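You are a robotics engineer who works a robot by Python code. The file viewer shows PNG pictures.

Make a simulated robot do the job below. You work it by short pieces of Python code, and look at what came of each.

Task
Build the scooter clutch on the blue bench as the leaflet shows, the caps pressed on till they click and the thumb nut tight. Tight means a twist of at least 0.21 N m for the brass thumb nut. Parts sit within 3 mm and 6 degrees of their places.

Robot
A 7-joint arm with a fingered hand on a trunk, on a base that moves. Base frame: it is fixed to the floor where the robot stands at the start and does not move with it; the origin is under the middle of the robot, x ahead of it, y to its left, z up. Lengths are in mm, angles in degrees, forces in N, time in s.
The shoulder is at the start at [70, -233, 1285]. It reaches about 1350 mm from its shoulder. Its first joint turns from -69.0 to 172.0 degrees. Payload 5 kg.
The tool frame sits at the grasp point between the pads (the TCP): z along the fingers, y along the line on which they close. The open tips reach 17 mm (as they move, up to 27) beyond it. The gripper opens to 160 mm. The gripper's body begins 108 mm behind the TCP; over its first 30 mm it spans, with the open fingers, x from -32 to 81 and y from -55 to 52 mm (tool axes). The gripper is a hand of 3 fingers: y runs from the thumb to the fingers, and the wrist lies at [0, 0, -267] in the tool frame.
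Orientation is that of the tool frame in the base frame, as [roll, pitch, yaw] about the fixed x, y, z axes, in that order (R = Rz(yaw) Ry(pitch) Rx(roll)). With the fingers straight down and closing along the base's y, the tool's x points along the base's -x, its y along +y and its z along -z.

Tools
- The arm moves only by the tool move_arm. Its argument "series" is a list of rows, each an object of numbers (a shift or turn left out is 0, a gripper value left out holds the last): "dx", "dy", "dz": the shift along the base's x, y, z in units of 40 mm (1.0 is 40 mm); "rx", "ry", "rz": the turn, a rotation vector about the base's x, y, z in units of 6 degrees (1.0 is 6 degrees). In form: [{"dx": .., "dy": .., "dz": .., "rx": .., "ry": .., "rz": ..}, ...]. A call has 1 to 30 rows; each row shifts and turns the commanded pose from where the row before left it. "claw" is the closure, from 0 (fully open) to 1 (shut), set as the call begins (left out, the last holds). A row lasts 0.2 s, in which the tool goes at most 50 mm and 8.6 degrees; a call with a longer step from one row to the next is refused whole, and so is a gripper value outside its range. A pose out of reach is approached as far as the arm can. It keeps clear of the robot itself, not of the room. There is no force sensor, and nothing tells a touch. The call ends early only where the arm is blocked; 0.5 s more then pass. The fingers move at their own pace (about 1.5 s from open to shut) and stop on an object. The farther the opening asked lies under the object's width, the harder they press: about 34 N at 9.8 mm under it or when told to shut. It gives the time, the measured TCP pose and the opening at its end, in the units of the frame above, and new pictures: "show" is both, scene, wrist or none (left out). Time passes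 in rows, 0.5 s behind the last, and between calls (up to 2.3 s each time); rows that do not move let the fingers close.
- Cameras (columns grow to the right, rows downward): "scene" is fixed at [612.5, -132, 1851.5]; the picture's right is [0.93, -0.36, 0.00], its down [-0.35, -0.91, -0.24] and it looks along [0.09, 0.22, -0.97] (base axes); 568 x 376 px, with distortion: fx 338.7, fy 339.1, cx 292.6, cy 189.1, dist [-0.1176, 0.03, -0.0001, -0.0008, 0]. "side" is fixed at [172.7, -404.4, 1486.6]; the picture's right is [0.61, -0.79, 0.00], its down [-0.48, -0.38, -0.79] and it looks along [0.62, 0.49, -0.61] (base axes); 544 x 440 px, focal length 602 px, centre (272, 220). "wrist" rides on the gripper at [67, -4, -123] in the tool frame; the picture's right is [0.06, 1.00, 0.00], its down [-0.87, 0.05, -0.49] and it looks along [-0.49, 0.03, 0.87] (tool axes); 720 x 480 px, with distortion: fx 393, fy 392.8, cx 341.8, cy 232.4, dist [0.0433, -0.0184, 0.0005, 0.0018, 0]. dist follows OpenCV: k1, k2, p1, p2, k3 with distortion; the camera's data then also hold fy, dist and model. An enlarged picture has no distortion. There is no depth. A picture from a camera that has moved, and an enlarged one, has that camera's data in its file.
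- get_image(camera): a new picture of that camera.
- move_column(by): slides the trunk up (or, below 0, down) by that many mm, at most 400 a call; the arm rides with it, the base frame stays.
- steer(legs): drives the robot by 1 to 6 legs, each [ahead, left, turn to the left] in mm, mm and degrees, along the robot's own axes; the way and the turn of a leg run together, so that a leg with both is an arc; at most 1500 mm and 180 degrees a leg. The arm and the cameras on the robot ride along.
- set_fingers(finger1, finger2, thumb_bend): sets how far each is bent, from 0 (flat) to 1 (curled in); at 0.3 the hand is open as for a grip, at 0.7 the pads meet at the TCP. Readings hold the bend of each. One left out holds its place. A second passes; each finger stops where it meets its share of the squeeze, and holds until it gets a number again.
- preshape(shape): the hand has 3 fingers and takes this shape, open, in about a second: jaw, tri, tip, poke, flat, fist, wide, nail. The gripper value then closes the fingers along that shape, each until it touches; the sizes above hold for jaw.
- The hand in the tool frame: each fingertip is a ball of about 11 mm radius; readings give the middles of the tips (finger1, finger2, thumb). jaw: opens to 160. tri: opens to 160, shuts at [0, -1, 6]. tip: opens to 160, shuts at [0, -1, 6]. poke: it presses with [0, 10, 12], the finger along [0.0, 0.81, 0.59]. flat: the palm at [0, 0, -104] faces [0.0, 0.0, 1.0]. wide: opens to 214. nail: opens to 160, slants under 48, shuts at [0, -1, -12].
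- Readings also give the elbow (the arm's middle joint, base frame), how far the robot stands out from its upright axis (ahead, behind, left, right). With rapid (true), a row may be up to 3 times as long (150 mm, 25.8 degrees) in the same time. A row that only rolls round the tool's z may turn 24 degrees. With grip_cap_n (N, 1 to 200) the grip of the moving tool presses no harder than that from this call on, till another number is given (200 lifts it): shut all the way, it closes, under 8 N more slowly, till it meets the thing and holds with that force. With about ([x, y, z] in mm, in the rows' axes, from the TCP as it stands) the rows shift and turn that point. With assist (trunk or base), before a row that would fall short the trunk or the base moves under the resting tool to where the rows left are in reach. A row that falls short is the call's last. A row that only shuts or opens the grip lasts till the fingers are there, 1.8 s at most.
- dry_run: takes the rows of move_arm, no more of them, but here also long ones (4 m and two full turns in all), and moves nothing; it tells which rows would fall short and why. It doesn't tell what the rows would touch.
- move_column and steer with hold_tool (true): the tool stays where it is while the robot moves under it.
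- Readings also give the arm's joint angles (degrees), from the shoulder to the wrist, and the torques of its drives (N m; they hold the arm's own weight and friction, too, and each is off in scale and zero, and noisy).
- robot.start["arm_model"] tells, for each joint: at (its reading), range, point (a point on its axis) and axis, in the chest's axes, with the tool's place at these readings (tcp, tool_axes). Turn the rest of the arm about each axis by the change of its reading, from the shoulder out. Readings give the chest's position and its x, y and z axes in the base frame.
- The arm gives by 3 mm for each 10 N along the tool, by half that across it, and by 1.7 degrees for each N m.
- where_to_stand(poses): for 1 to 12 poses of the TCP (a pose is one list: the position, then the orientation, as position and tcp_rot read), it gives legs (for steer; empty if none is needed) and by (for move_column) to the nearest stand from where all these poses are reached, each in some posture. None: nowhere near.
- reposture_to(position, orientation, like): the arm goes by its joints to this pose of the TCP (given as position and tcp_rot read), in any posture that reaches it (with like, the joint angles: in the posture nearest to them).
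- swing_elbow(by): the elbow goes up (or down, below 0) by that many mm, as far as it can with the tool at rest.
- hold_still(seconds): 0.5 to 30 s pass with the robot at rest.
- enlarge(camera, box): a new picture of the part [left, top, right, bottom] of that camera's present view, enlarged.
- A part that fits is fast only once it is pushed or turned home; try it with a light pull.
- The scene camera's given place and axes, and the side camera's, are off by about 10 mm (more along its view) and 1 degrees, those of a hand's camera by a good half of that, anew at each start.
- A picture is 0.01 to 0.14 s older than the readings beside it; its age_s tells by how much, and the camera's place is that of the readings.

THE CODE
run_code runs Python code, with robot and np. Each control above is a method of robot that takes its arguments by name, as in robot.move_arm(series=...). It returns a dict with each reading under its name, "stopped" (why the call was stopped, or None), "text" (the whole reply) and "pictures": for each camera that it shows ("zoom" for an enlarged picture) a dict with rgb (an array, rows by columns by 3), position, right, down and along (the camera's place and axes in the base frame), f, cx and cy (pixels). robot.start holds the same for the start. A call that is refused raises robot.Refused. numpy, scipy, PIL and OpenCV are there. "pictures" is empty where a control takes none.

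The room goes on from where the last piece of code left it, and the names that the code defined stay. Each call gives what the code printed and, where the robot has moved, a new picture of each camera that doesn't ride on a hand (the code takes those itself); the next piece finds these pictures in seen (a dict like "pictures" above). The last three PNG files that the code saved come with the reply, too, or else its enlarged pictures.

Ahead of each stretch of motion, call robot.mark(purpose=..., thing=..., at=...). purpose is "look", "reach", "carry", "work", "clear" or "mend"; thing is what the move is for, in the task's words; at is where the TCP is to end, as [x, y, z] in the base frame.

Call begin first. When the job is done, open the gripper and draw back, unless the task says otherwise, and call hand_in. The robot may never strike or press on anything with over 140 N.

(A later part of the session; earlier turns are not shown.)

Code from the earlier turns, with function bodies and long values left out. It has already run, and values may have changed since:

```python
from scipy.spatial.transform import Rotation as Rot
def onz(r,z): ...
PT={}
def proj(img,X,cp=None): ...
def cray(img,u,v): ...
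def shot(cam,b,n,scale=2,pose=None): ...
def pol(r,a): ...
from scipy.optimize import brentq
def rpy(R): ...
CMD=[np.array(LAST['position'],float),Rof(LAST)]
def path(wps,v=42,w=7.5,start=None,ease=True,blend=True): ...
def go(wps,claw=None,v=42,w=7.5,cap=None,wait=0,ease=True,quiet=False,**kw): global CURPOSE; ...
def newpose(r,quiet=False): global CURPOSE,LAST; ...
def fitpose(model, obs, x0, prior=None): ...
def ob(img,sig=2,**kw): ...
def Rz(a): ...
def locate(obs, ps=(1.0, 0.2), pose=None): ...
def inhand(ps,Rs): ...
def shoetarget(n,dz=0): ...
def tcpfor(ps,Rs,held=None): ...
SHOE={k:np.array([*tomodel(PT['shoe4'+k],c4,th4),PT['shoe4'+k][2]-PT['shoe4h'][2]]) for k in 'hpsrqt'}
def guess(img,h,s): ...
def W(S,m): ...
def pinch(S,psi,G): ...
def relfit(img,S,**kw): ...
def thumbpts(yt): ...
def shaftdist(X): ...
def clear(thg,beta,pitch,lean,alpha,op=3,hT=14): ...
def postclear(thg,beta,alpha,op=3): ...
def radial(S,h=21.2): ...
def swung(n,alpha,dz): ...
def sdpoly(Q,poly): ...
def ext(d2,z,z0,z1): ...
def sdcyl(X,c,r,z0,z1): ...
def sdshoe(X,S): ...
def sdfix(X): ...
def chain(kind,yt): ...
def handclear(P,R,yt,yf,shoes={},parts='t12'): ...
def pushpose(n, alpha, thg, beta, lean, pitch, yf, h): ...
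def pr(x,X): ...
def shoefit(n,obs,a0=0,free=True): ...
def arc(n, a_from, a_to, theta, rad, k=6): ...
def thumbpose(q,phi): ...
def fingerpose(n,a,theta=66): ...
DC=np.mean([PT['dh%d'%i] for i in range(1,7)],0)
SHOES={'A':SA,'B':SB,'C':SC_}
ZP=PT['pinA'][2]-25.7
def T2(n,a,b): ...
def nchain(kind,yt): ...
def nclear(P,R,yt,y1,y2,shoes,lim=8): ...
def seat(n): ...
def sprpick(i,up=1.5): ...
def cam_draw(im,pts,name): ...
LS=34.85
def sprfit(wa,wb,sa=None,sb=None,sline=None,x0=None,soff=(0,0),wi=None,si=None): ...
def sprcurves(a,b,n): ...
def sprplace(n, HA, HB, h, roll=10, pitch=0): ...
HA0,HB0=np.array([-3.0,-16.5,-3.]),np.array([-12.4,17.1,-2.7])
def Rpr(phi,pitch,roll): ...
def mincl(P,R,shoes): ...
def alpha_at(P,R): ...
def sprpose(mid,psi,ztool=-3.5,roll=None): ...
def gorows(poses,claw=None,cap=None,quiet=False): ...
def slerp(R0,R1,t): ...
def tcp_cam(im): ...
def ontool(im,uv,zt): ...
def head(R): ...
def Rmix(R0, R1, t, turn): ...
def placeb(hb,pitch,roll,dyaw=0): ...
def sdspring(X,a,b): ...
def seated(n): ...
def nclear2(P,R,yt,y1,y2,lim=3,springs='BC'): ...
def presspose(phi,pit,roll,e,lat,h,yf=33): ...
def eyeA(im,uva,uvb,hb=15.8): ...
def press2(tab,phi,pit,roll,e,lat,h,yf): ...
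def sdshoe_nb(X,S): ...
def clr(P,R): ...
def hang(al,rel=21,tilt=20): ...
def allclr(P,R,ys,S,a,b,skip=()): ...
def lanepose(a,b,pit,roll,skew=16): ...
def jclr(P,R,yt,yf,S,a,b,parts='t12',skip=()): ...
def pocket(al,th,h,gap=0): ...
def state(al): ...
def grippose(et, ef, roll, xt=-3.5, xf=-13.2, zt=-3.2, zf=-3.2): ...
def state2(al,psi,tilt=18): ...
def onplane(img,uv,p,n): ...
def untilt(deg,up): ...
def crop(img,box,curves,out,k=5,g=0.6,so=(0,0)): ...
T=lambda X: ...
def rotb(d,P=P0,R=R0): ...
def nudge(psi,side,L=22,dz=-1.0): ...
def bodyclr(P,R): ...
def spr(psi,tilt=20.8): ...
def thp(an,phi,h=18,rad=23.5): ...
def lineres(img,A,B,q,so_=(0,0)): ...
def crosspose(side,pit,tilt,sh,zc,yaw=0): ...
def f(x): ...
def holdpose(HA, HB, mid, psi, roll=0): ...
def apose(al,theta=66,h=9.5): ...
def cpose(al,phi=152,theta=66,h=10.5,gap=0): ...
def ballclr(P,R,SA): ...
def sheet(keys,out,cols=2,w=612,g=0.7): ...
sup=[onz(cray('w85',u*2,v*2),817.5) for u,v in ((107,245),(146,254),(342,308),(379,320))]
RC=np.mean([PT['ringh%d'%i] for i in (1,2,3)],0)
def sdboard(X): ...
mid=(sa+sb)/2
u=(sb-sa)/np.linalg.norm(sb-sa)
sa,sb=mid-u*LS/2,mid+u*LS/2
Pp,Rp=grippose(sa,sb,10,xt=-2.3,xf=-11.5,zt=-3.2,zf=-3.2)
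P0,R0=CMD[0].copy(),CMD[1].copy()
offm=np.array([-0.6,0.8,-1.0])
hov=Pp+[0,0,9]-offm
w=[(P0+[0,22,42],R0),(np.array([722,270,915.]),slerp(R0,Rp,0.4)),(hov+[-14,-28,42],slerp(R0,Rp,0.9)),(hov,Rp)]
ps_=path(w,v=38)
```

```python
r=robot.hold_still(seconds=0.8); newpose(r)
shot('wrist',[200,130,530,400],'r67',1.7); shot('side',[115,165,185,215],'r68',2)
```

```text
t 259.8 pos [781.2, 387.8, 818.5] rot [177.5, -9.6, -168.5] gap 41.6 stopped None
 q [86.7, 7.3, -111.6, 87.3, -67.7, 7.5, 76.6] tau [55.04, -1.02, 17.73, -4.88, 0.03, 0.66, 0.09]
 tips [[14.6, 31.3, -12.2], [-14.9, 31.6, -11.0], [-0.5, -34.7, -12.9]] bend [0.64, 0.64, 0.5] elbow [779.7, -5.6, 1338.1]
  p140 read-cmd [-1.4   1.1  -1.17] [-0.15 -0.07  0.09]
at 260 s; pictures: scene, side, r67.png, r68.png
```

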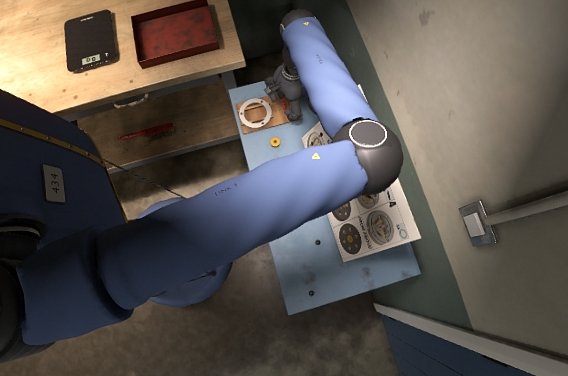

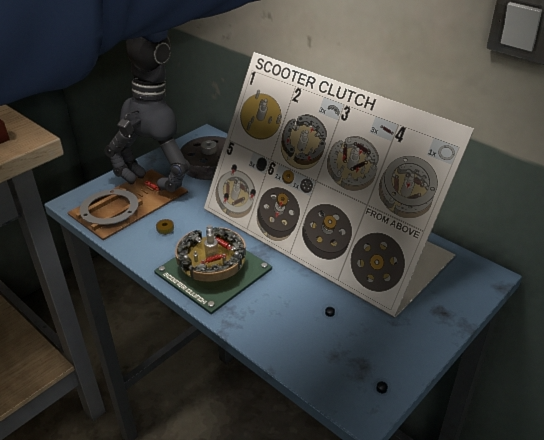

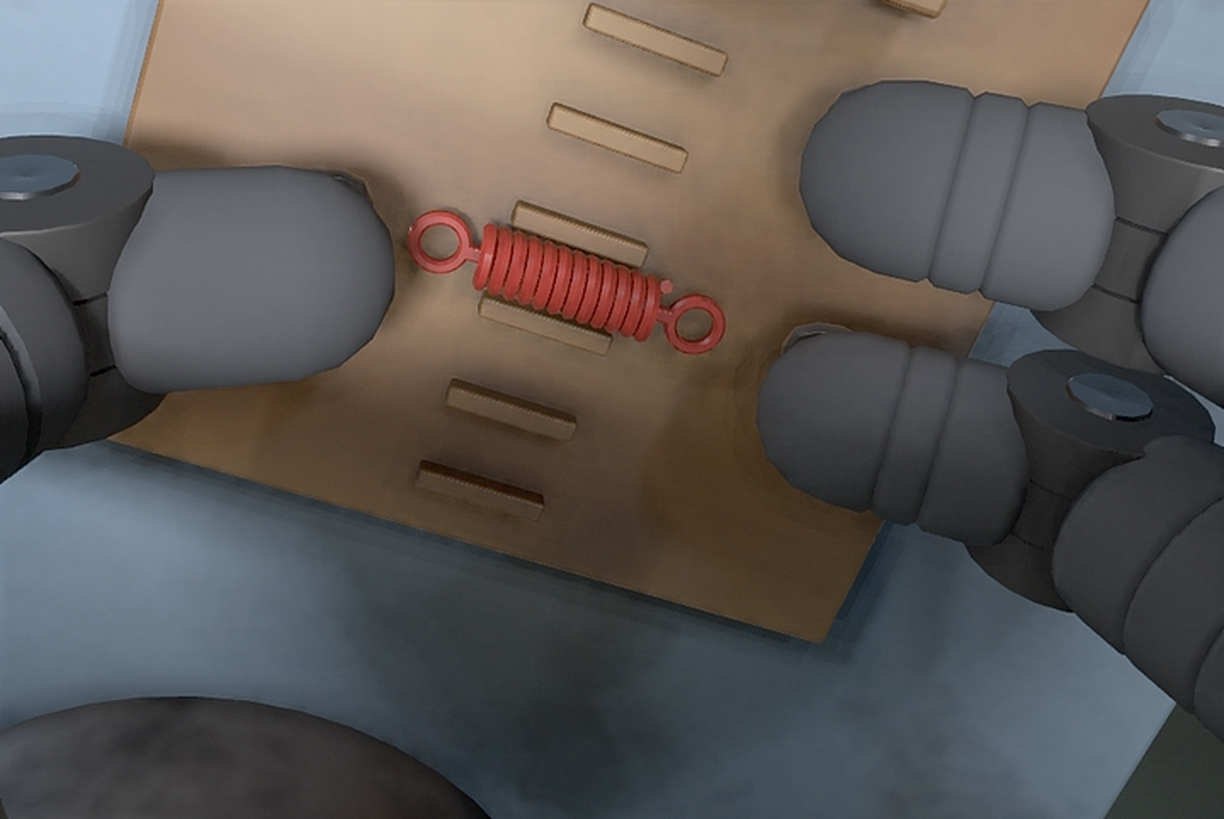

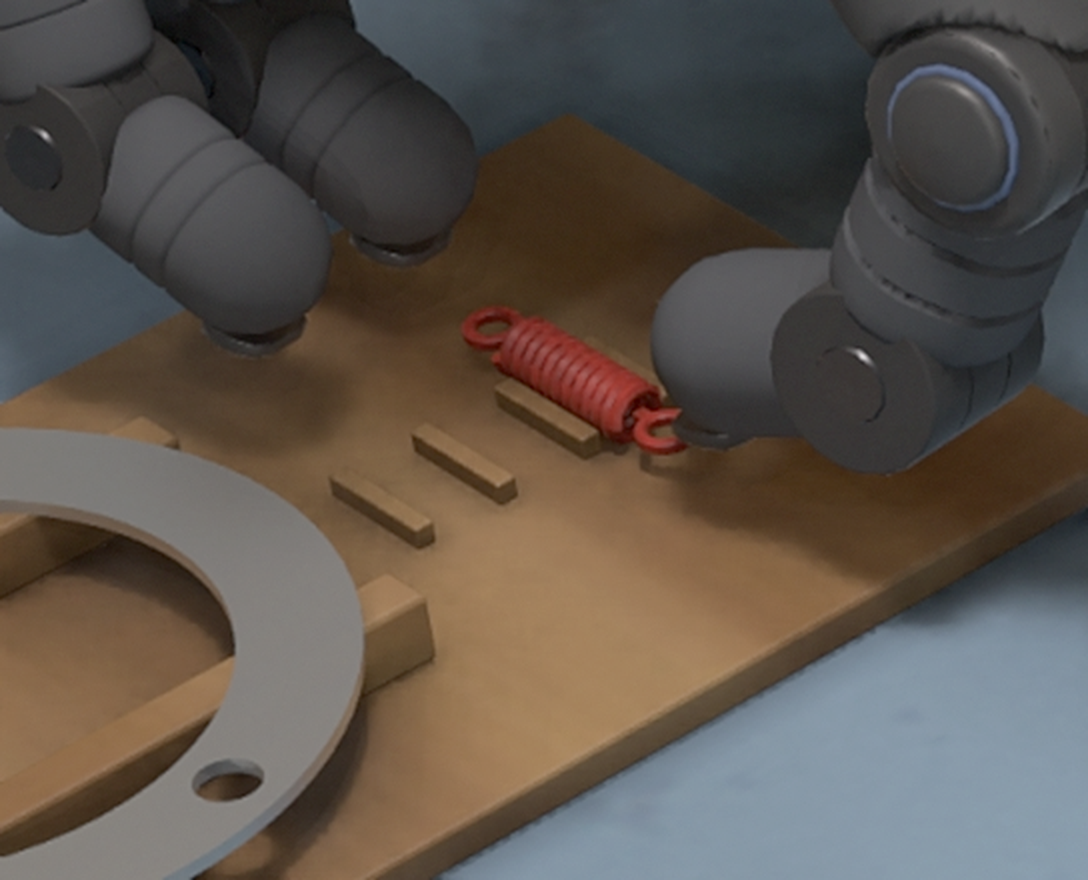

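```python
def spr_in_tool(img,ua,ub):
    Pk,Rk=tcp_cam(img)
    z=brentq(lambda z: np.linalg.norm(onz(cray(img,*ua),z)-onz(cray(img,*ub),z))-LS,795,830)
    return z,[Rk.T@(onz(cray(img,*uv),z)-Pk) for uv in (ua,ub)],[Rk.T@(onz(cray(img,*uv),811.65)-Pk) for uv in (ua,ub)]
print(spr_in_tool('r67',(440,242),(693,323)))
Pt,Rt=tcp_cam('r67'); print(Pt-CMD[0])
for z in (810.4,): 
    A_=onz(cray('r67',656,39),z); B_=onz(cray('r67',481,492),z); print(A_,B_,np.linalg.norm(A_-B_))
print(onz(cray('r67',440,242),811.65),onz(cray('r67',693,323),811.65),sa,sb)
# side picture: finger 1's ball against the model
so3=(np.array([666,431])-proj('r68',sa)+np.array([492,329])-proj('r68',sb))/2; print(so3)
print('ball1',proj('r68',Pt+Rt@np.array([15,31.5,-12]))+so3,'ball2',proj('r68',Pt+Rt@np.array([-15,31.5,-12]))+so3)
```

```text
(809.8706094956774, [array([ -5.5 , -17.53,   7.25]), array([-14.97,  16.01,   7.11])], [array([ -4.68, -17.44,   5.58]), array([-14.03,  15.69,   5.45])])
[-2.16  1.36 -0.99]
[756.68 391.19 810.4 ] [820.92 385.69 810.4 ] 64.47666364309006
[787.35 371.93 811.65] [790.05 406.25 811.65] [788.03 371.13 811.65] [790.52 405.89 811.65]
[2.12 0.49]
ball1 [241.78 255.08] ball2 [388.79 170.09]
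at 260 s; pictures: none, as the robot has not moved
```

```python
d=Rt@np.array([-2.9,-0.5,9.4]); print(d)
P0,R0=CMD[0].copy(),CMD[1].copy()
gorows([(P0+d*t,R0) for t in (0.35,0.7,0.92,1)])
shot('wrist',[200,130,530,400],'r69',1.7); shot('side',[115,165,185,215],'r70',2)
```

```text
[ 1.28  0.17 -9.76]
t 260.9 pos [782.6, 387.5, 808.8] rot [177.5, -9.6, -168.5] gap 41.8 stopped None
 q [86.1, 7.2, -112.0, 86.5, -67.4, 7.2, 76.0] tau [55.34, -1.05, 17.22, -4.76, 0.19, 0.55, 0.01]
 tips [[13.9, 32.4, -11.7], [-14.9, 31.6, -11.0], [-0.5, -34.7, -12.9]] bend [0.64, 0.63, 0.5] elbow [775.0, -1.1, 1332.9]
  p141 read-cmd [-1.28  0.63 -1.1 ] [-0.15 -0.07  0.09]
at 261 s; pictures: scene, side, r69.png, r70.png
```

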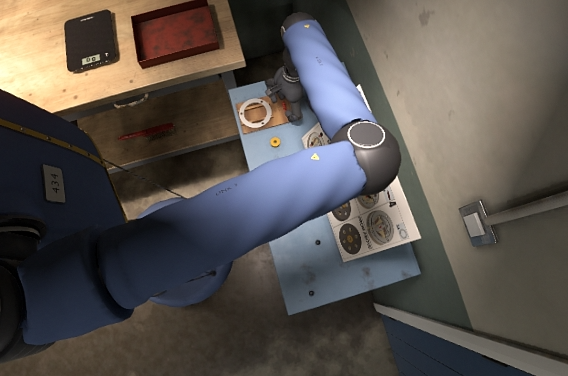

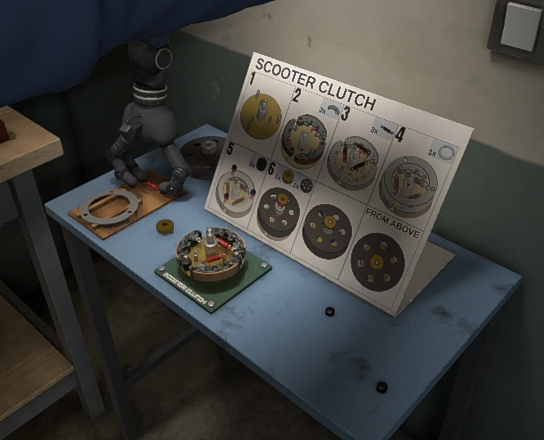

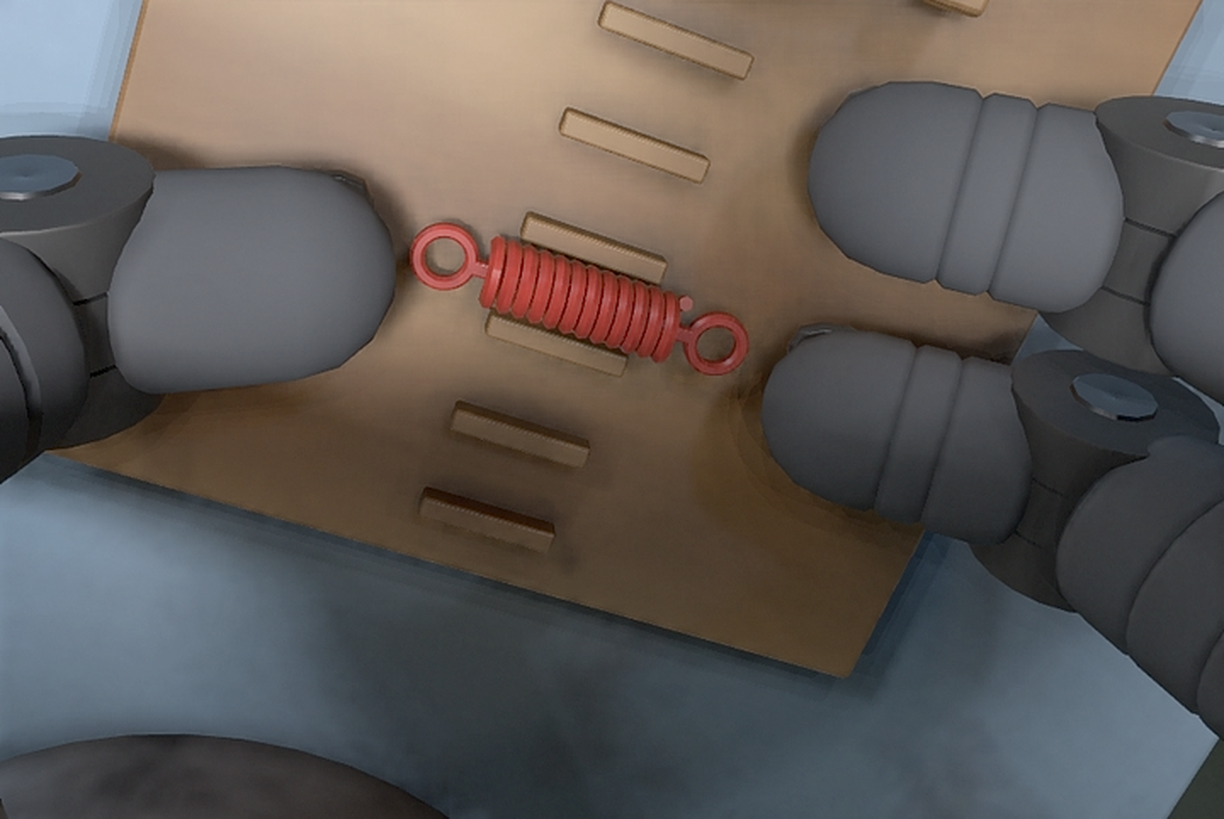

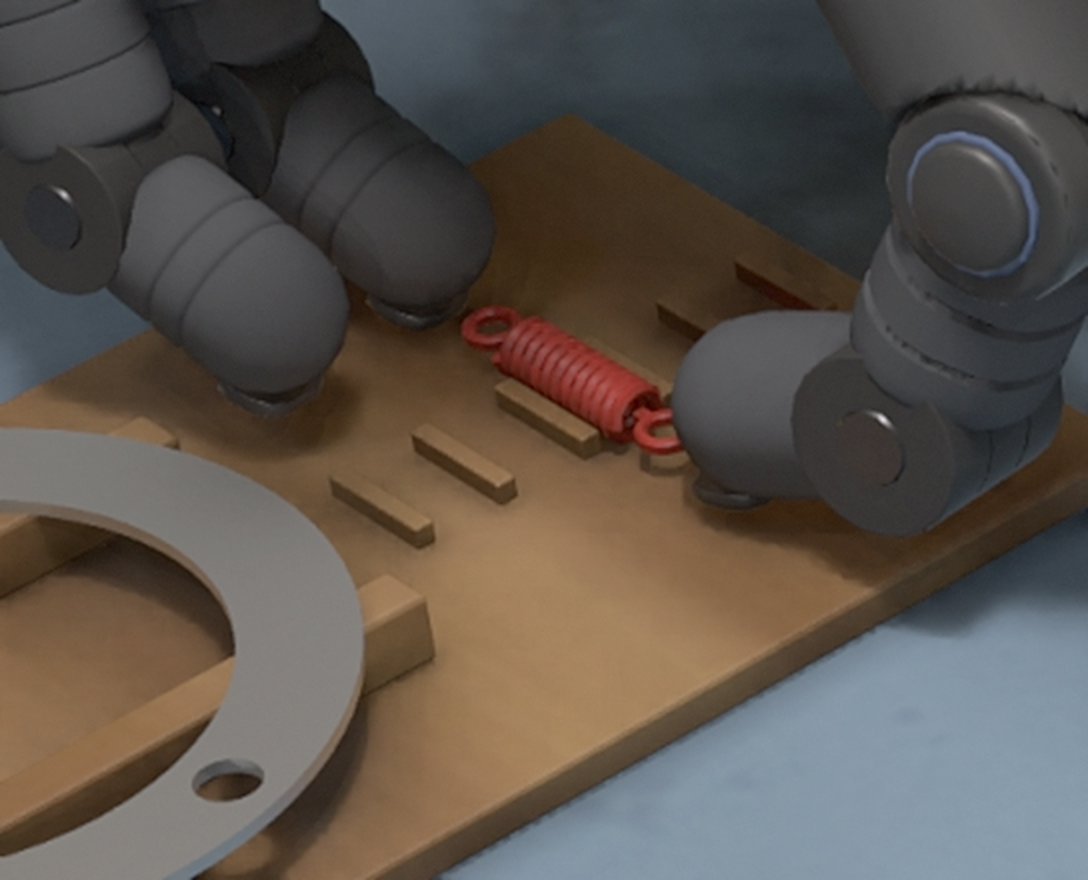

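```python
print(spr_in_tool('r69',(444,257),(716,343)))
for z in (-2.5,-3.2,-4): print(z,ontool('r69',(444,257),z),ontool('r69',(716,343),z),'| pick1',ontool('w65',(406,310),z),ontool('w65',(742,408),z),'| pick2',ontool('w75',(402,322),z),'| pick3',ontool('w85',(394,336),z))
A_=onz(cray('r69',676,40),810.4); B_=onz(cray('r69',487,522),810.4); print(np.linalg.norm(A_-B_))
```

```text
(810.4787352931303, [array([ -1.8 , -16.65,  -3.27]), array([-11.2,  16.9,  -3.4])], [array([ -1.25, -16.6 ,  -4.36]), array([-10.56,  16.67,  -4.49])])
-2.5 [ -2.19 -16.69  -2.5 ] [-11.72  17.1   -2.5 ] | pick1 [ -1.87 -16.85  -2.5 ] [-10.55  17.08  -2.5 ] | pick2 [ -3.52 -17.07  -2.5 ] | pick3 [ -5.05 -17.5   -2.5 ]
-3.2 [ -1.83 -16.66  -3.2 ] [-11.31  16.95  -3.2 ] | pick1 [ -1.52 -16.81  -3.2 ] [-10.15  16.92  -3.2 ] | pick2 [ -3.16 -17.03  -3.2 ] | pick3 [ -4.68 -17.46  -3.2 ]
-4 [ -1.43 -16.62  -4.  ] [-10.85  16.77  -4.  ] | pick1 [ -1.12 -16.77  -4.  ] [-9.69 16.75 -4.  ] | pick2 [ -2.75 -16.99  -4.  ] | pick3 [ -4.26 -17.42  -4.  ]
64.25452742903445
at 261 s; pictures: none, as the robot has not moved
```

```python
go([],claw=1,cap=4.5,wait=9)
shot('wrist',[280,180,440,290],'r71',1.7)
P0,R0=CMD[0].copy(),CMD[1].copy()
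robot.mark(purpose='carry',thing='spring',at=[float(x) for x in sprplace('A',HA0,HB0,19.5)[0]])
gorows([(P0+[0,0,z],R0) for z in (3,7,11)])
shot('wrist',[280,180,440,290],'r72',1.7); shot('side',[115,165,185,215],'r73',2)
```

```text
t 263.3 pos [782.5, 387.4, 810.7] rot [177.5, -9.5, -168.6] gap 17.6 stopped None
 q [86.1, 7.2, -111.9, 86.5, -67.4, 7.1, 76.0] tau [52.82, -2.29, 16.53, -4.28, 0.6, 0.61, 0.16]
 tips [[14.5, 7.7, -11.9], [-15.7, 25.8, -11.3], [-0.3, -26.0, -12.9]] bend [0.76, 0.67, 0.53] elbow [781.0, -5.2, 1335.3]
  p142 read-cmd [-1.38  0.53  0.8 ] [-0.13 -0.17 -0.01]
t 264.3 pos [781.6, 387.3, 820.2] rot [177.5, -9.6, -168.5] gap 16.8 stopped None
 q [86.7, 7.5, -111.4, 87.2, -68.0, 7.5, 76.4] tau [55.07, -2.08, 17.39, -4.83, 0.03, 0.71, 0.04]
 tips [[15.1, 5.8, -11.5], [-15.2, 26.6, -10.7], [0.6, -24.8, -13.4]] bend [0.76, 0.67, 0.53] elbow [779.6, -7.4, 1342.6]
  p143 read-cmd [-2.28  0.43 -0.7 ] [-0.15 -0.07  0.09]
at 264 s; pictures: scene, side, r71.png, r72.png, r73.png
```

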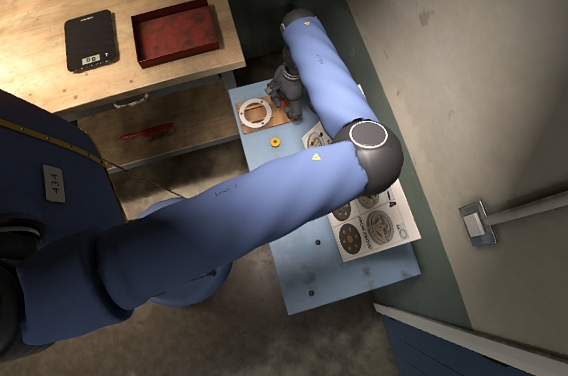

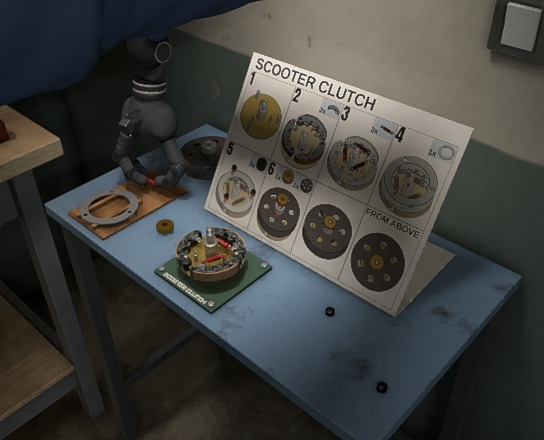

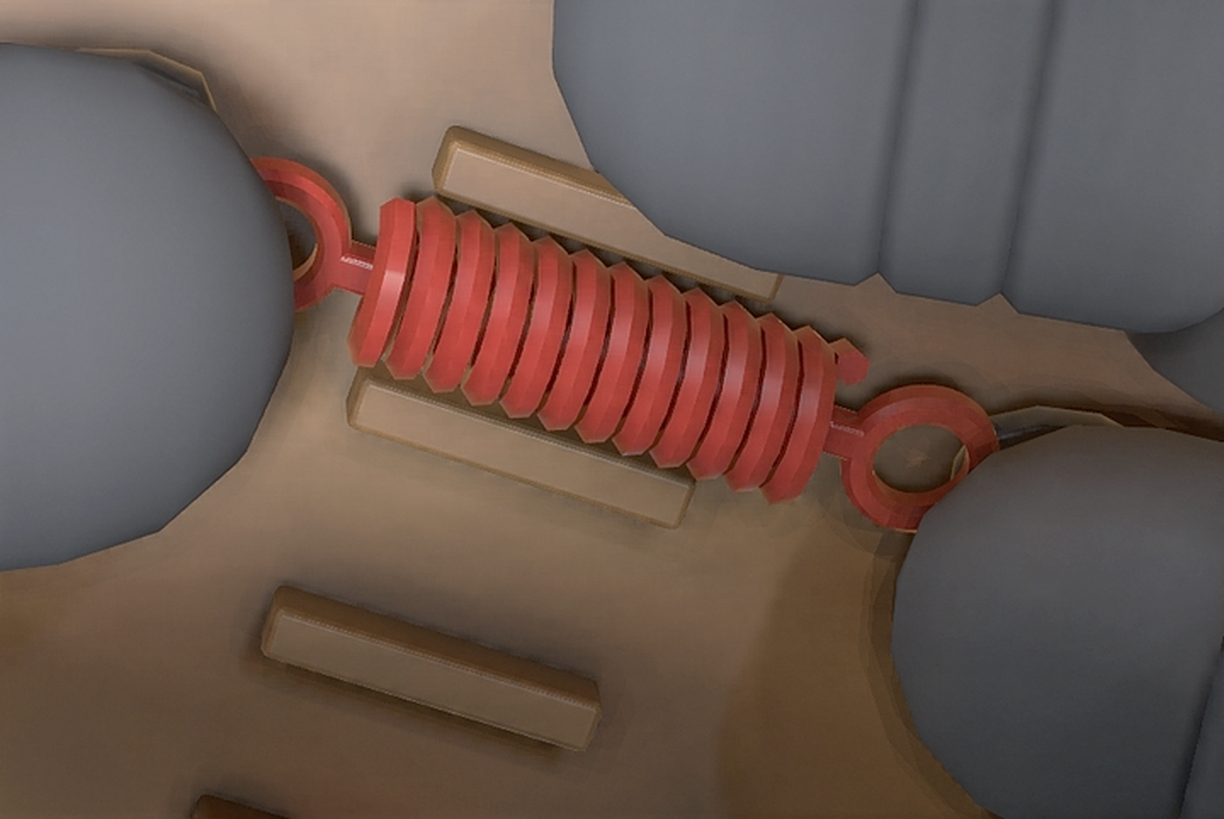

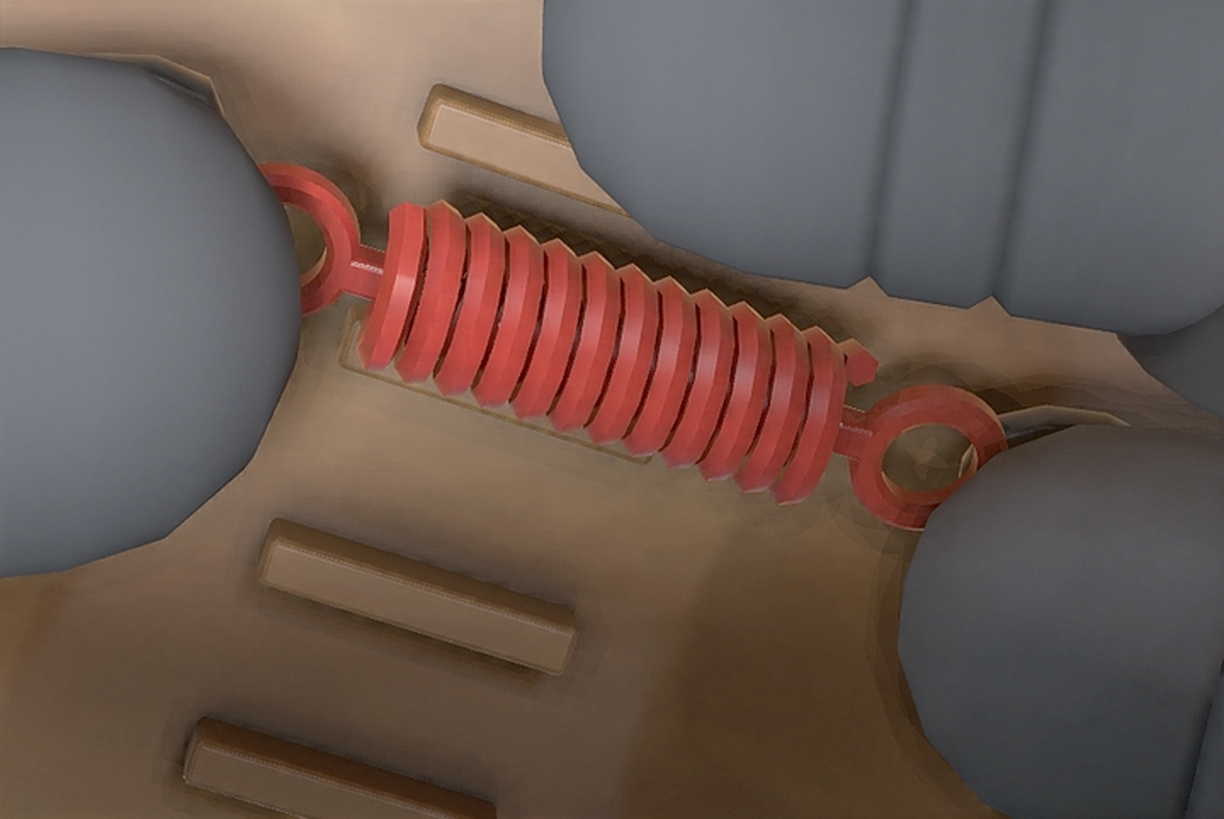

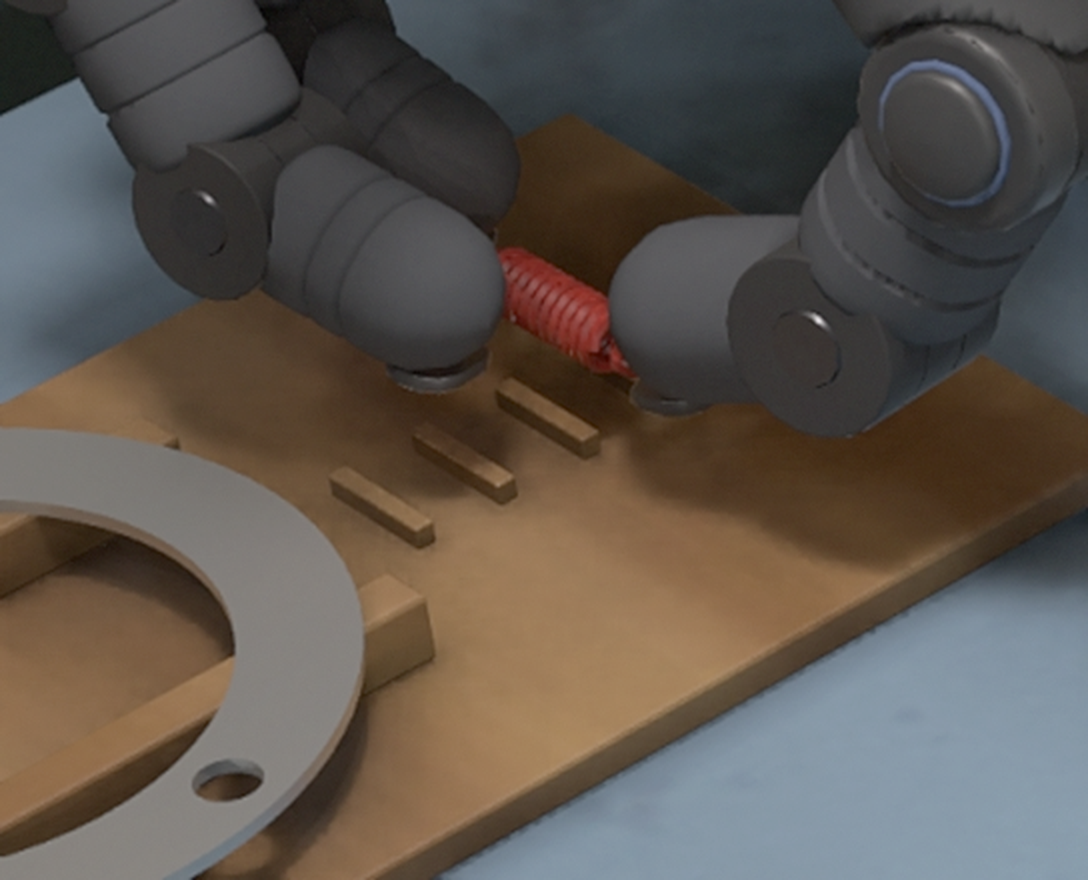

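```python
for z in (-2.5,-3.2,-4): print(z,ontool('r72',(279,240),z),ontool('r72',(928,457),z),np.linalg.norm(ontool('r72',(279,240),z)-ontool('r72',(928,457),z)))
HA,HB=ontool('r72',(279,240),-3.2),ontool('r72',(928,457),-3.2)
Pq,Rq=sprplace('A',HA,HB,19.5); print(Pq,head(Rq),rpy(Rq),seat('A'))
print(allclr(Pq,Rq,(-24.8,5.8,26.6),SHOES['A'],None,None), allclr(Pq,Rq,(-29.8,28,28),SHOES['A'],None,None))
P0,R0=CMD[0].copy(),CMD[1].copy(); offm=np.array([-0.8,0.3,-0.7]); hov=Pq+[0,0,8]-offm
w=[(P0+[-8,-20,30],Rmix(R0,Rq,0.08,-55)),(np.array([705,250,885.]),Rmix(R0,Rq,0.65,-55)),(hov+[0,14,22],Rmix(R0,Rq,0.97,-55)),(hov,Rq)]
for P,R in path(w,v=36): print(P,allclr(P,R,(-24.8,5.8,26.6),SHOES['A'],None,None),bodyclr(P,R))
```

```text
-2.5 [ -1.42 -14.56  -2.5 ] [-11.29  18.56  -2.5 ] 34.55817322340724
-3.2 [ -1.07 -14.54  -3.2 ] [-10.89  18.4   -3.2 ] 34.367695103278216
-4 [ -0.68 -14.52  -4.  ] [-10.42  18.21  -4.  ] 34.15000582313077
[672.43 159.18 851.27] 48.635094061603304 [177.12  -9.58 139.12] (array([678.46, 156.3 , 854.3 ]), np.float64(32.287917052262706), np.float64(34.45936354829165))
{'2A': -0.1, 'tpost': 1.0, 'tB': 1.3, '1A': 1.3} {'tB': 0.5, 'tA': 0.6, '2A': 1.2, 'tpin': 1.5}
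[780.53 378.48 833.49] {'tleaf': 33.3, '1leaf': 105.8, '2leaf': 132.9, 'tA': 137.1} {'shaft': 212, 'leaf': 55}
[771.16 359.08 853.18] {'tleaf': 41.0, '1leaf': 86.9, '2leaf': 112.1, 'tA': 119.5} {'shaft': 198, 'leaf': 46}
[755.83 333.8  860.55] {'tleaf': 61.2, '1leaf': 81.1, '2leaf': 84.2, 'tA': 93.6} {'shaft': 171, 'leaf': 62}
[740.49 308.52 867.93] {'2leaf': 67.2, 'tA': 69.4, 'tpin': 78.5, 'tC': 79.0} {'shaft': 146, 'leaf': 78}
[725.16 283.24 875.3 ] {'tA': 49.1, 'tC': 57.1, 'tpin': 57.5, 'tplate': 63.5} {'shaft': 124, 'leaf': 94}
[709.83 257.96 882.68] {'tA': 36.5, 'tshaft': 44.8, 'tpin': 45.1, 'tC': 47.2} {'shaft': 105, 'leaf': 111}
[696.92 230.39 884.23] {'tshaft': 28.9, 'tA': 34.5, 'tpin': 43.8, 'tC': 45.8} {'shaft': 86, 'leaf': 123}
[685.12 201.75 883.1 ] {'tshaft': 18.8, 'tA': 29.5, 'tpin': 31.5, 'tpost': 32.0} {'shaft': 70, 'leaf': 132}
[673.33 173.12 881.98] {'tshaft': 17.1, 'tpin': 24.5, '2pin': 26.6, 'tpost': 26.9} {'shaft': 61, 'leaf': 142}
[673.23 163.04 866.5 ] {'tpin': 10.5, 'tpost': 10.7, '2A': 11.5, 'tshaft': 11.8} {'shaft': 44, 'leaf': 134}
[673.23 158.88 859.97] {'2A': 4.9, 'tpost': 5.2, 'tpin': 6.4, '2pin': 7.0} {'shaft': 38, 'leaf': 131}
at 264 s; pictures: none, as the robot has not moved
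```

```python
go(w,v=36)
shot('wrist',[200,130,530,400],'r74',1.7); shot('wrist',[280,160,440,290],'r75',1.7); shot('side',[172,218,252,288],'r76',2)
```

```text
t 267.1 pos [672.8, 158.2, 858.6] rot [177.3, -9.4, 139.2] gap 16.8 stopped None
 q [84.4, 38.3, -107.2, 123.2, -66.6, -9.8, 130.7] tau [43.8, -0.01, 15.7, -0.94, 0.53, 0.45, 0.08]
 tips [[14.9, 5.6, -13.1], [-15.2, 26.6, -10.7], [0.6, -24.8, -13.4]] bend [0.76, 0.67, 0.53] elbow [718.5, -298.7, 1333.0]
  p144 read-cmd [-0.43 -0.68 -1.37] [-0.25 -0.02  0.11]
at 267 s; pictures: scene, side, r74.png, r75.png, r76.png
```

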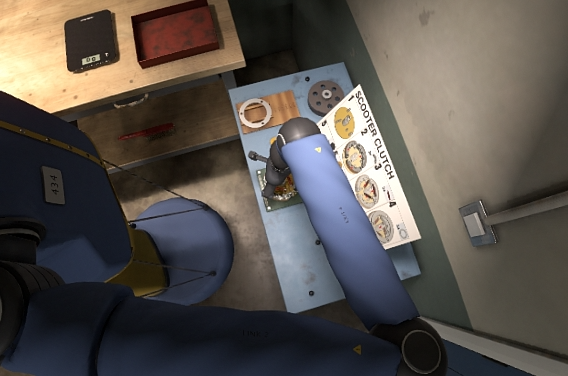

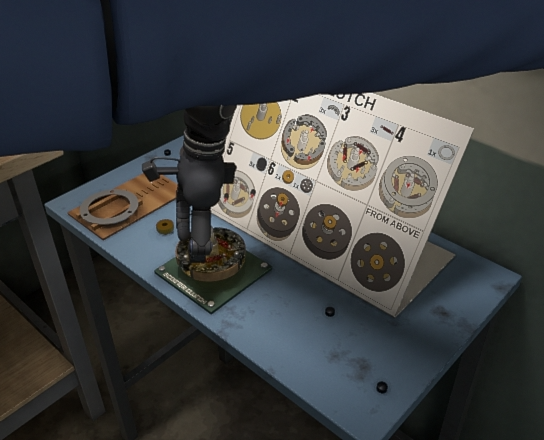

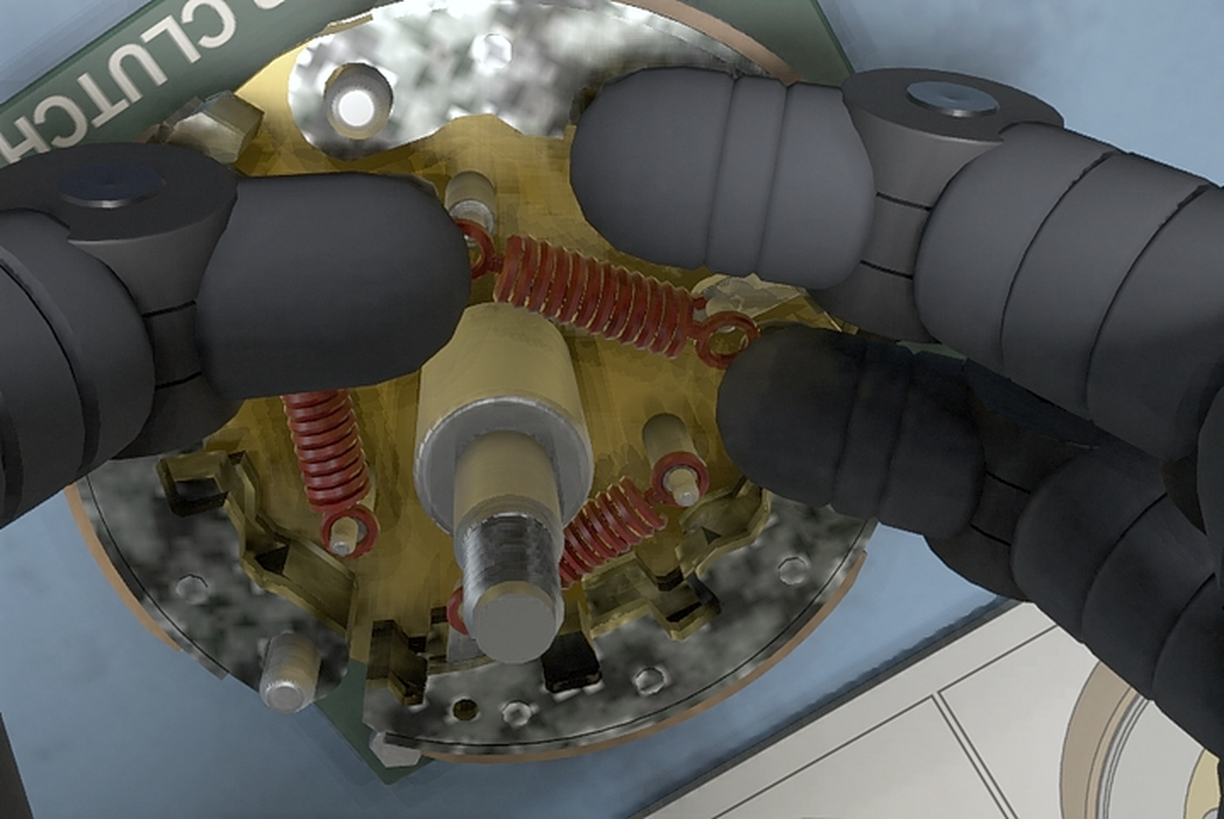

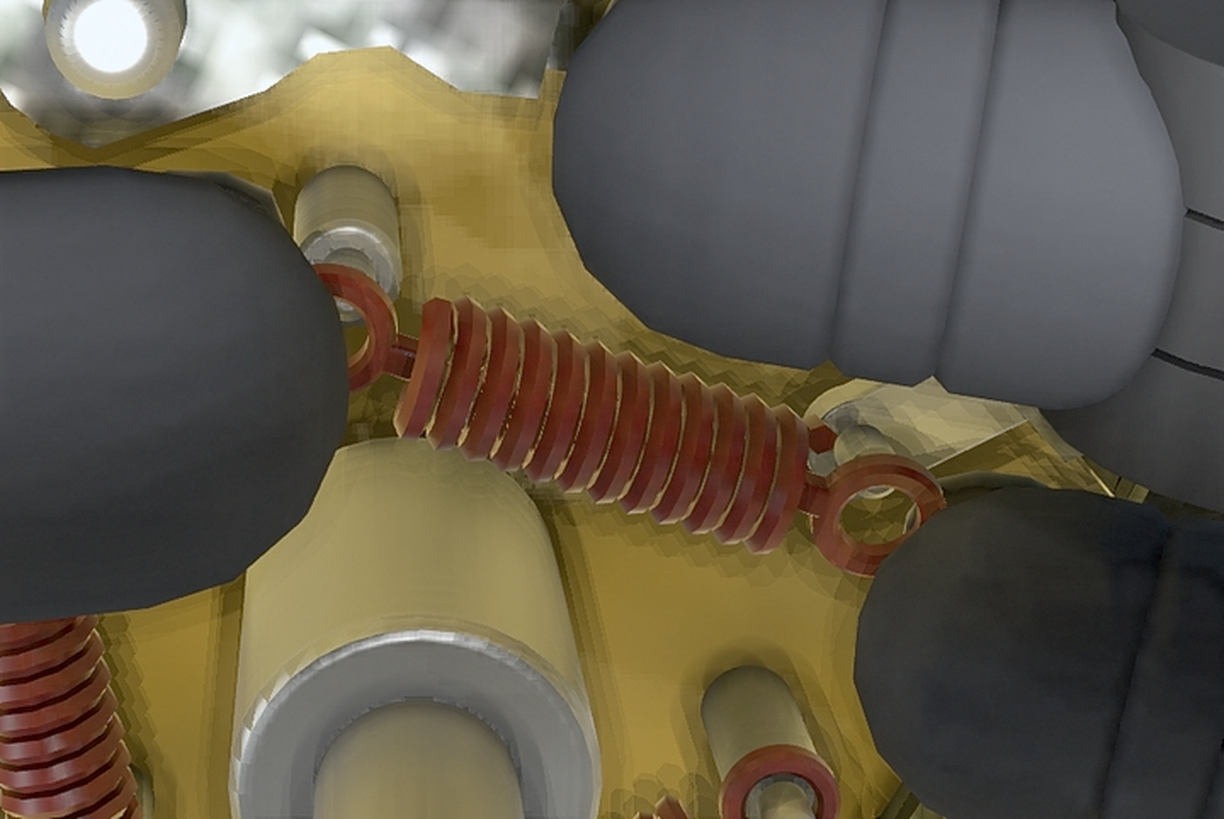

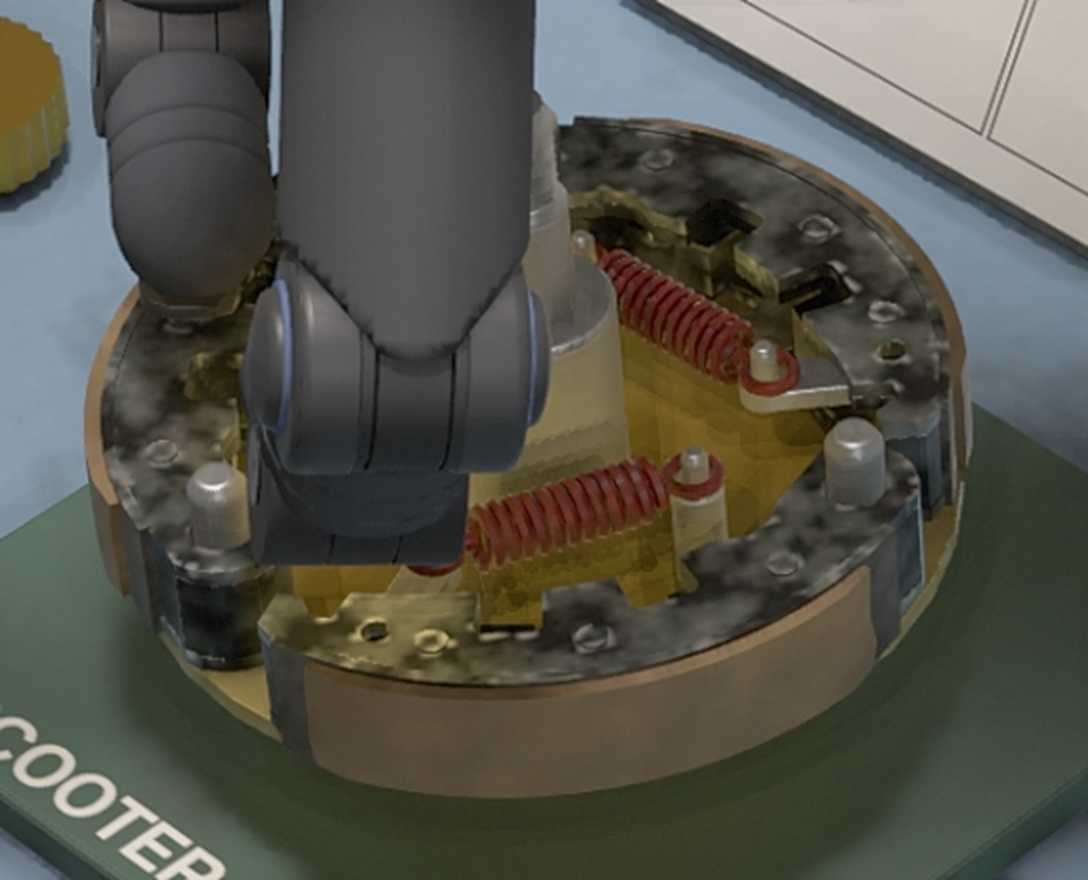

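```python
locate(ob('r74',2,pinA=(354,108),pinB=(285,696),postB=(341,549),postC=(688,498))+ob('r75',3,postA=(348,303)),ps=(1.5,0.15))
Pt,Rt=tcp_cam('r75'); off=Pt-CMD[0]; print('off',off,Rot.from_matrix(Rt@CMD[1].T).as_rotvec(degrees=True))
tabp=onz(cray('r75',876,480),ZP+20.3); postp=onz(cray('r75',348,303),PT['postA'][2]); print('tab',tabp,SHOES['A'][0]+SHOES['A'][1]@SHOE['p'],'post',postp,PT['postA'])
for z in (-2.2,-3.2):
    A_,B_=ontool('r75',(331,329),z),ontool('r75',(877,515),z); print(z,A_,B_,np.linalg.norm(A_-B_)); a,b=Pt+Rt@A_,Pt+Rt@B_
    print('  a-post',a-postp,'b-tab',b-tabp,'h',a[2]-ZP,b[2]-ZP)
```

```text
locate [ 0.58  1.25 -0.3  -0.01 -0.    0.  ] res [ 0.2   1.09 -0.21  0.74  0.46 -0.43 -0.43  0.23  0.07 -1.34]
true-cmd (array([ 0.15,  0.57, -1.67]), array([-0.27, -0.02,  0.12]))
off [-1.16 -0.34 -1.98] [-0.27 -0.02  0.12]
tab [692.93 165.35 854.32] [693.02 165.5  854.61] post [664.08 146.93 853.99] [663.89 147.09 853.99]
-2.2 [ -1.35 -14.93  -2.2 ] [-11.46  18.02  -2.2 ] 34.465420415992625
  a-post [-0.63 -0.78  5.26] b-tab [-0.23 -0.98  4.8 ] h 25.22486538806436 25.099193390899018
-3.2 [ -0.85 -14.89  -3.2 ] [-10.89  17.8   -3.2 ] 34.19467870023463
  a-post [-0.88 -0.58  6.32] b-tab [-0.71 -0.91  5.87] h 26.293174008312803 26.16848922243696
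at 267 s; pictures: none, as the robot has not moved
```

```python
P0,R0=CMD[0].copy(),CMD[1].copy(); d=np.array([0.6,0.8,-4.2])
gorows([(P0+d*[1,1,0.45],R0),(P0+d*[1,1,0.85],R0),(P0+d,R0)])
shot('wrist',[200,130,530,400],'r77',1.7); shot('wrist',[280,160,440,290],'r78',1.7)
```

```text
t 267.7 pos [672.0, 160.8, 854.1] rot [177.3, -9.6, 139.0] gap 16.8 stopped None
 q [84.0, 38.0, -107.3, 122.9, -66.4, -10.1, 130.6] tau [44.73, 0.45, 16.33, -1.6, 0.55, 0.45, 0.04]
 tips [[14.9, 5.6, -13.1], [-15.2, 26.6, -10.7], [0.6, -24.8, -13.4]] bend [0.76, 0.67, 0.53] elbow [720.1, -293.1, 1329.2]
  p145 read-cmd [-1.83  1.12 -1.67] [-0.12  0.13 -0.08]
at 268 s; pictures: scene, side, r77.png, r78.png
```

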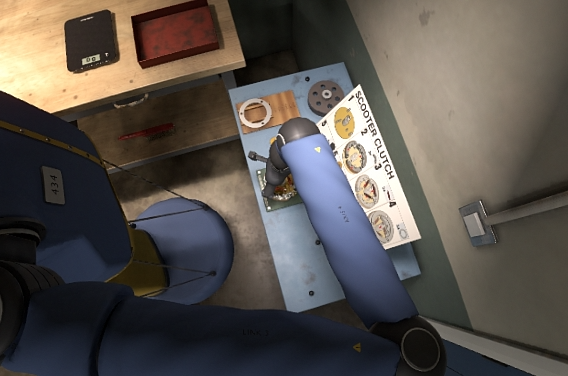

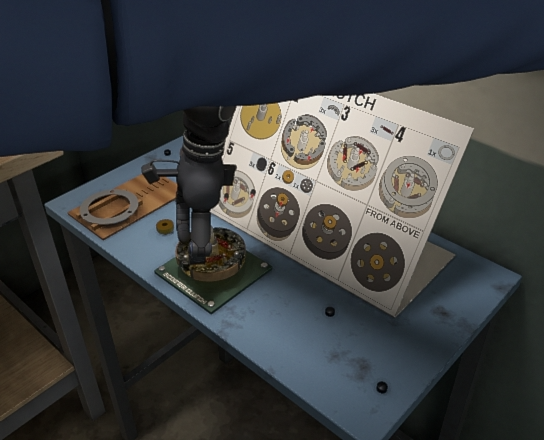

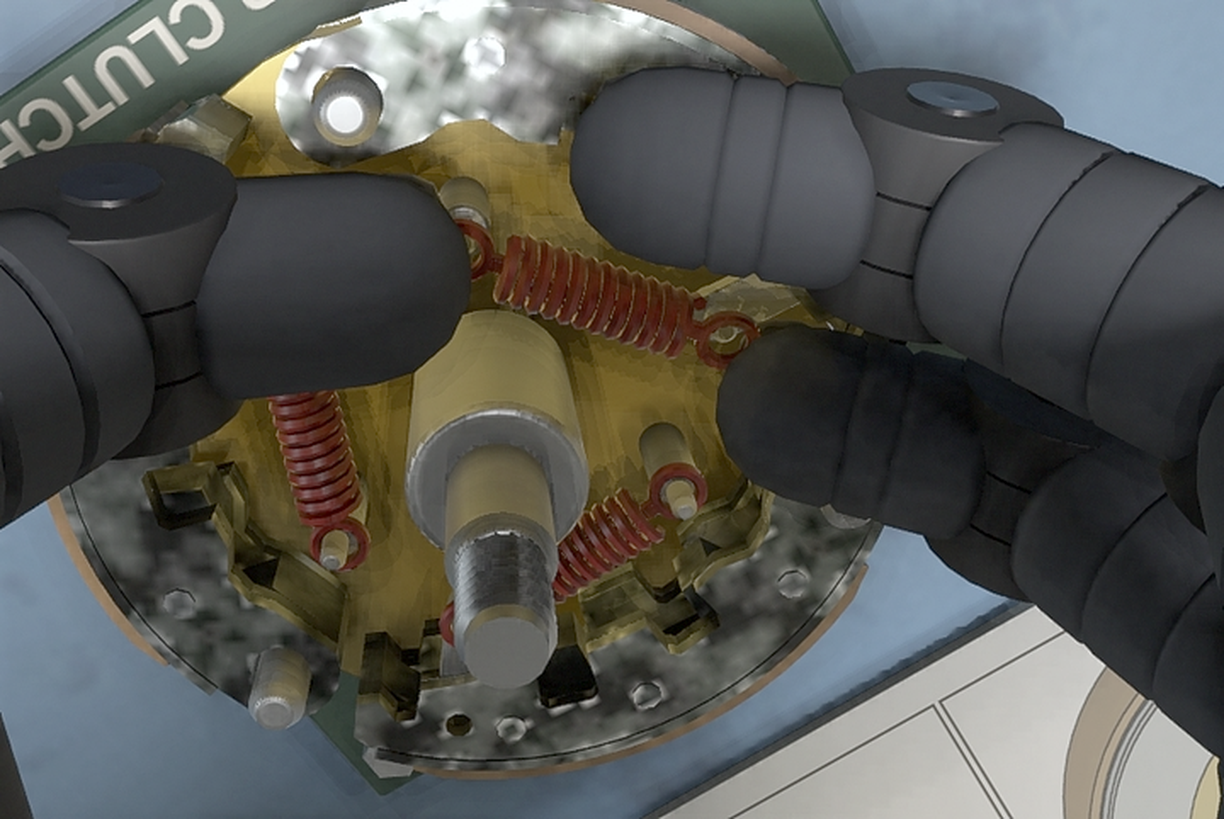

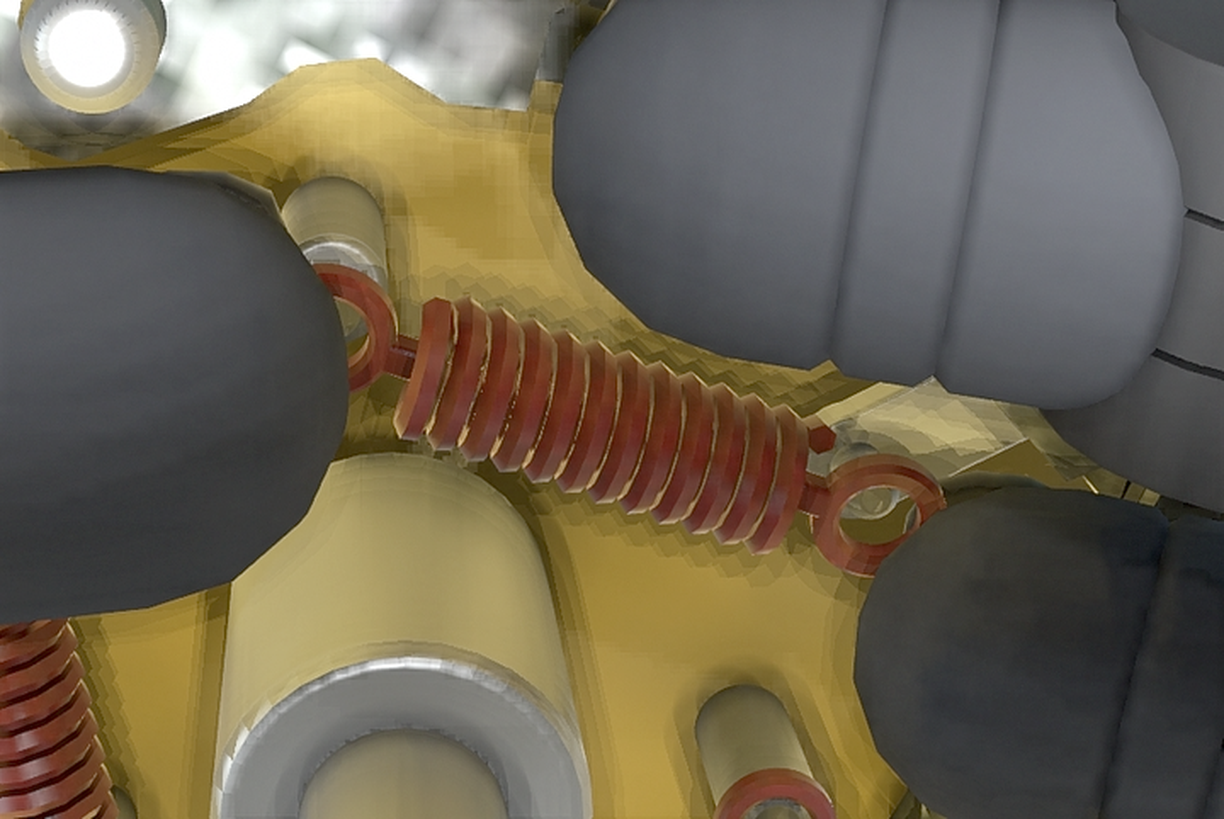

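```python
locate(ob('r77',2,pinA=(343,115),pinB=(274,713),postB=(330,564),postC=(687,511)),ps=(1.5,0.15))
Pt,Rt=tcp_cam('r78'); off=Pt-CMD[0]; print('off',off)
print('pred tips',proj('r78',postp),proj('r78',tabp))
for z in (-2.2,-3.2):
    A_,B_=ontool('r78',(331,329),z),ontool('r78',(877,515),z); a,b=Pt+Rt@A_,Pt+Rt@B_
    print(z,'  a-post',a-postp,'b-tab',b-tabp,'h',a[2]-ZP,b[2]-ZP)
print(allclr(Pt-[0,0,3.2],Rt,(-24.8,5.8,26.6),SHOES['A'],None,None))
```

```text
locate [ 0.21  0.52 -1.46 -0.01  0.01  0.04] res [-0.13  0.04 -0.05  0.94  1.13 -0.92 -0.79 -0.13]
true-cmd (array([-1.62,  1.64, -3.13]), array([-0.13,  0.14, -0.05]))
off [-1.87 -0.29 -1.89]
pred tips [332.31 318.5 ] [874.08 498.38]
-2.2   a-post [ 0.2  -0.26  1.  ] b-tab [ 0.76 -0.44  0.51] h 20.969371588124886 20.811285041031624
-3.2   a-post [-0.06 -0.06  2.07] b-tab [ 0.27 -0.37  1.58] h 22.040020364880206 21.883175660262054
{'2A': -0.5, '1A': 0.6, 'tpost': 0.7, 'tpin': 1.1}
at 268 s; pictures: none, as the robot has not moved
```

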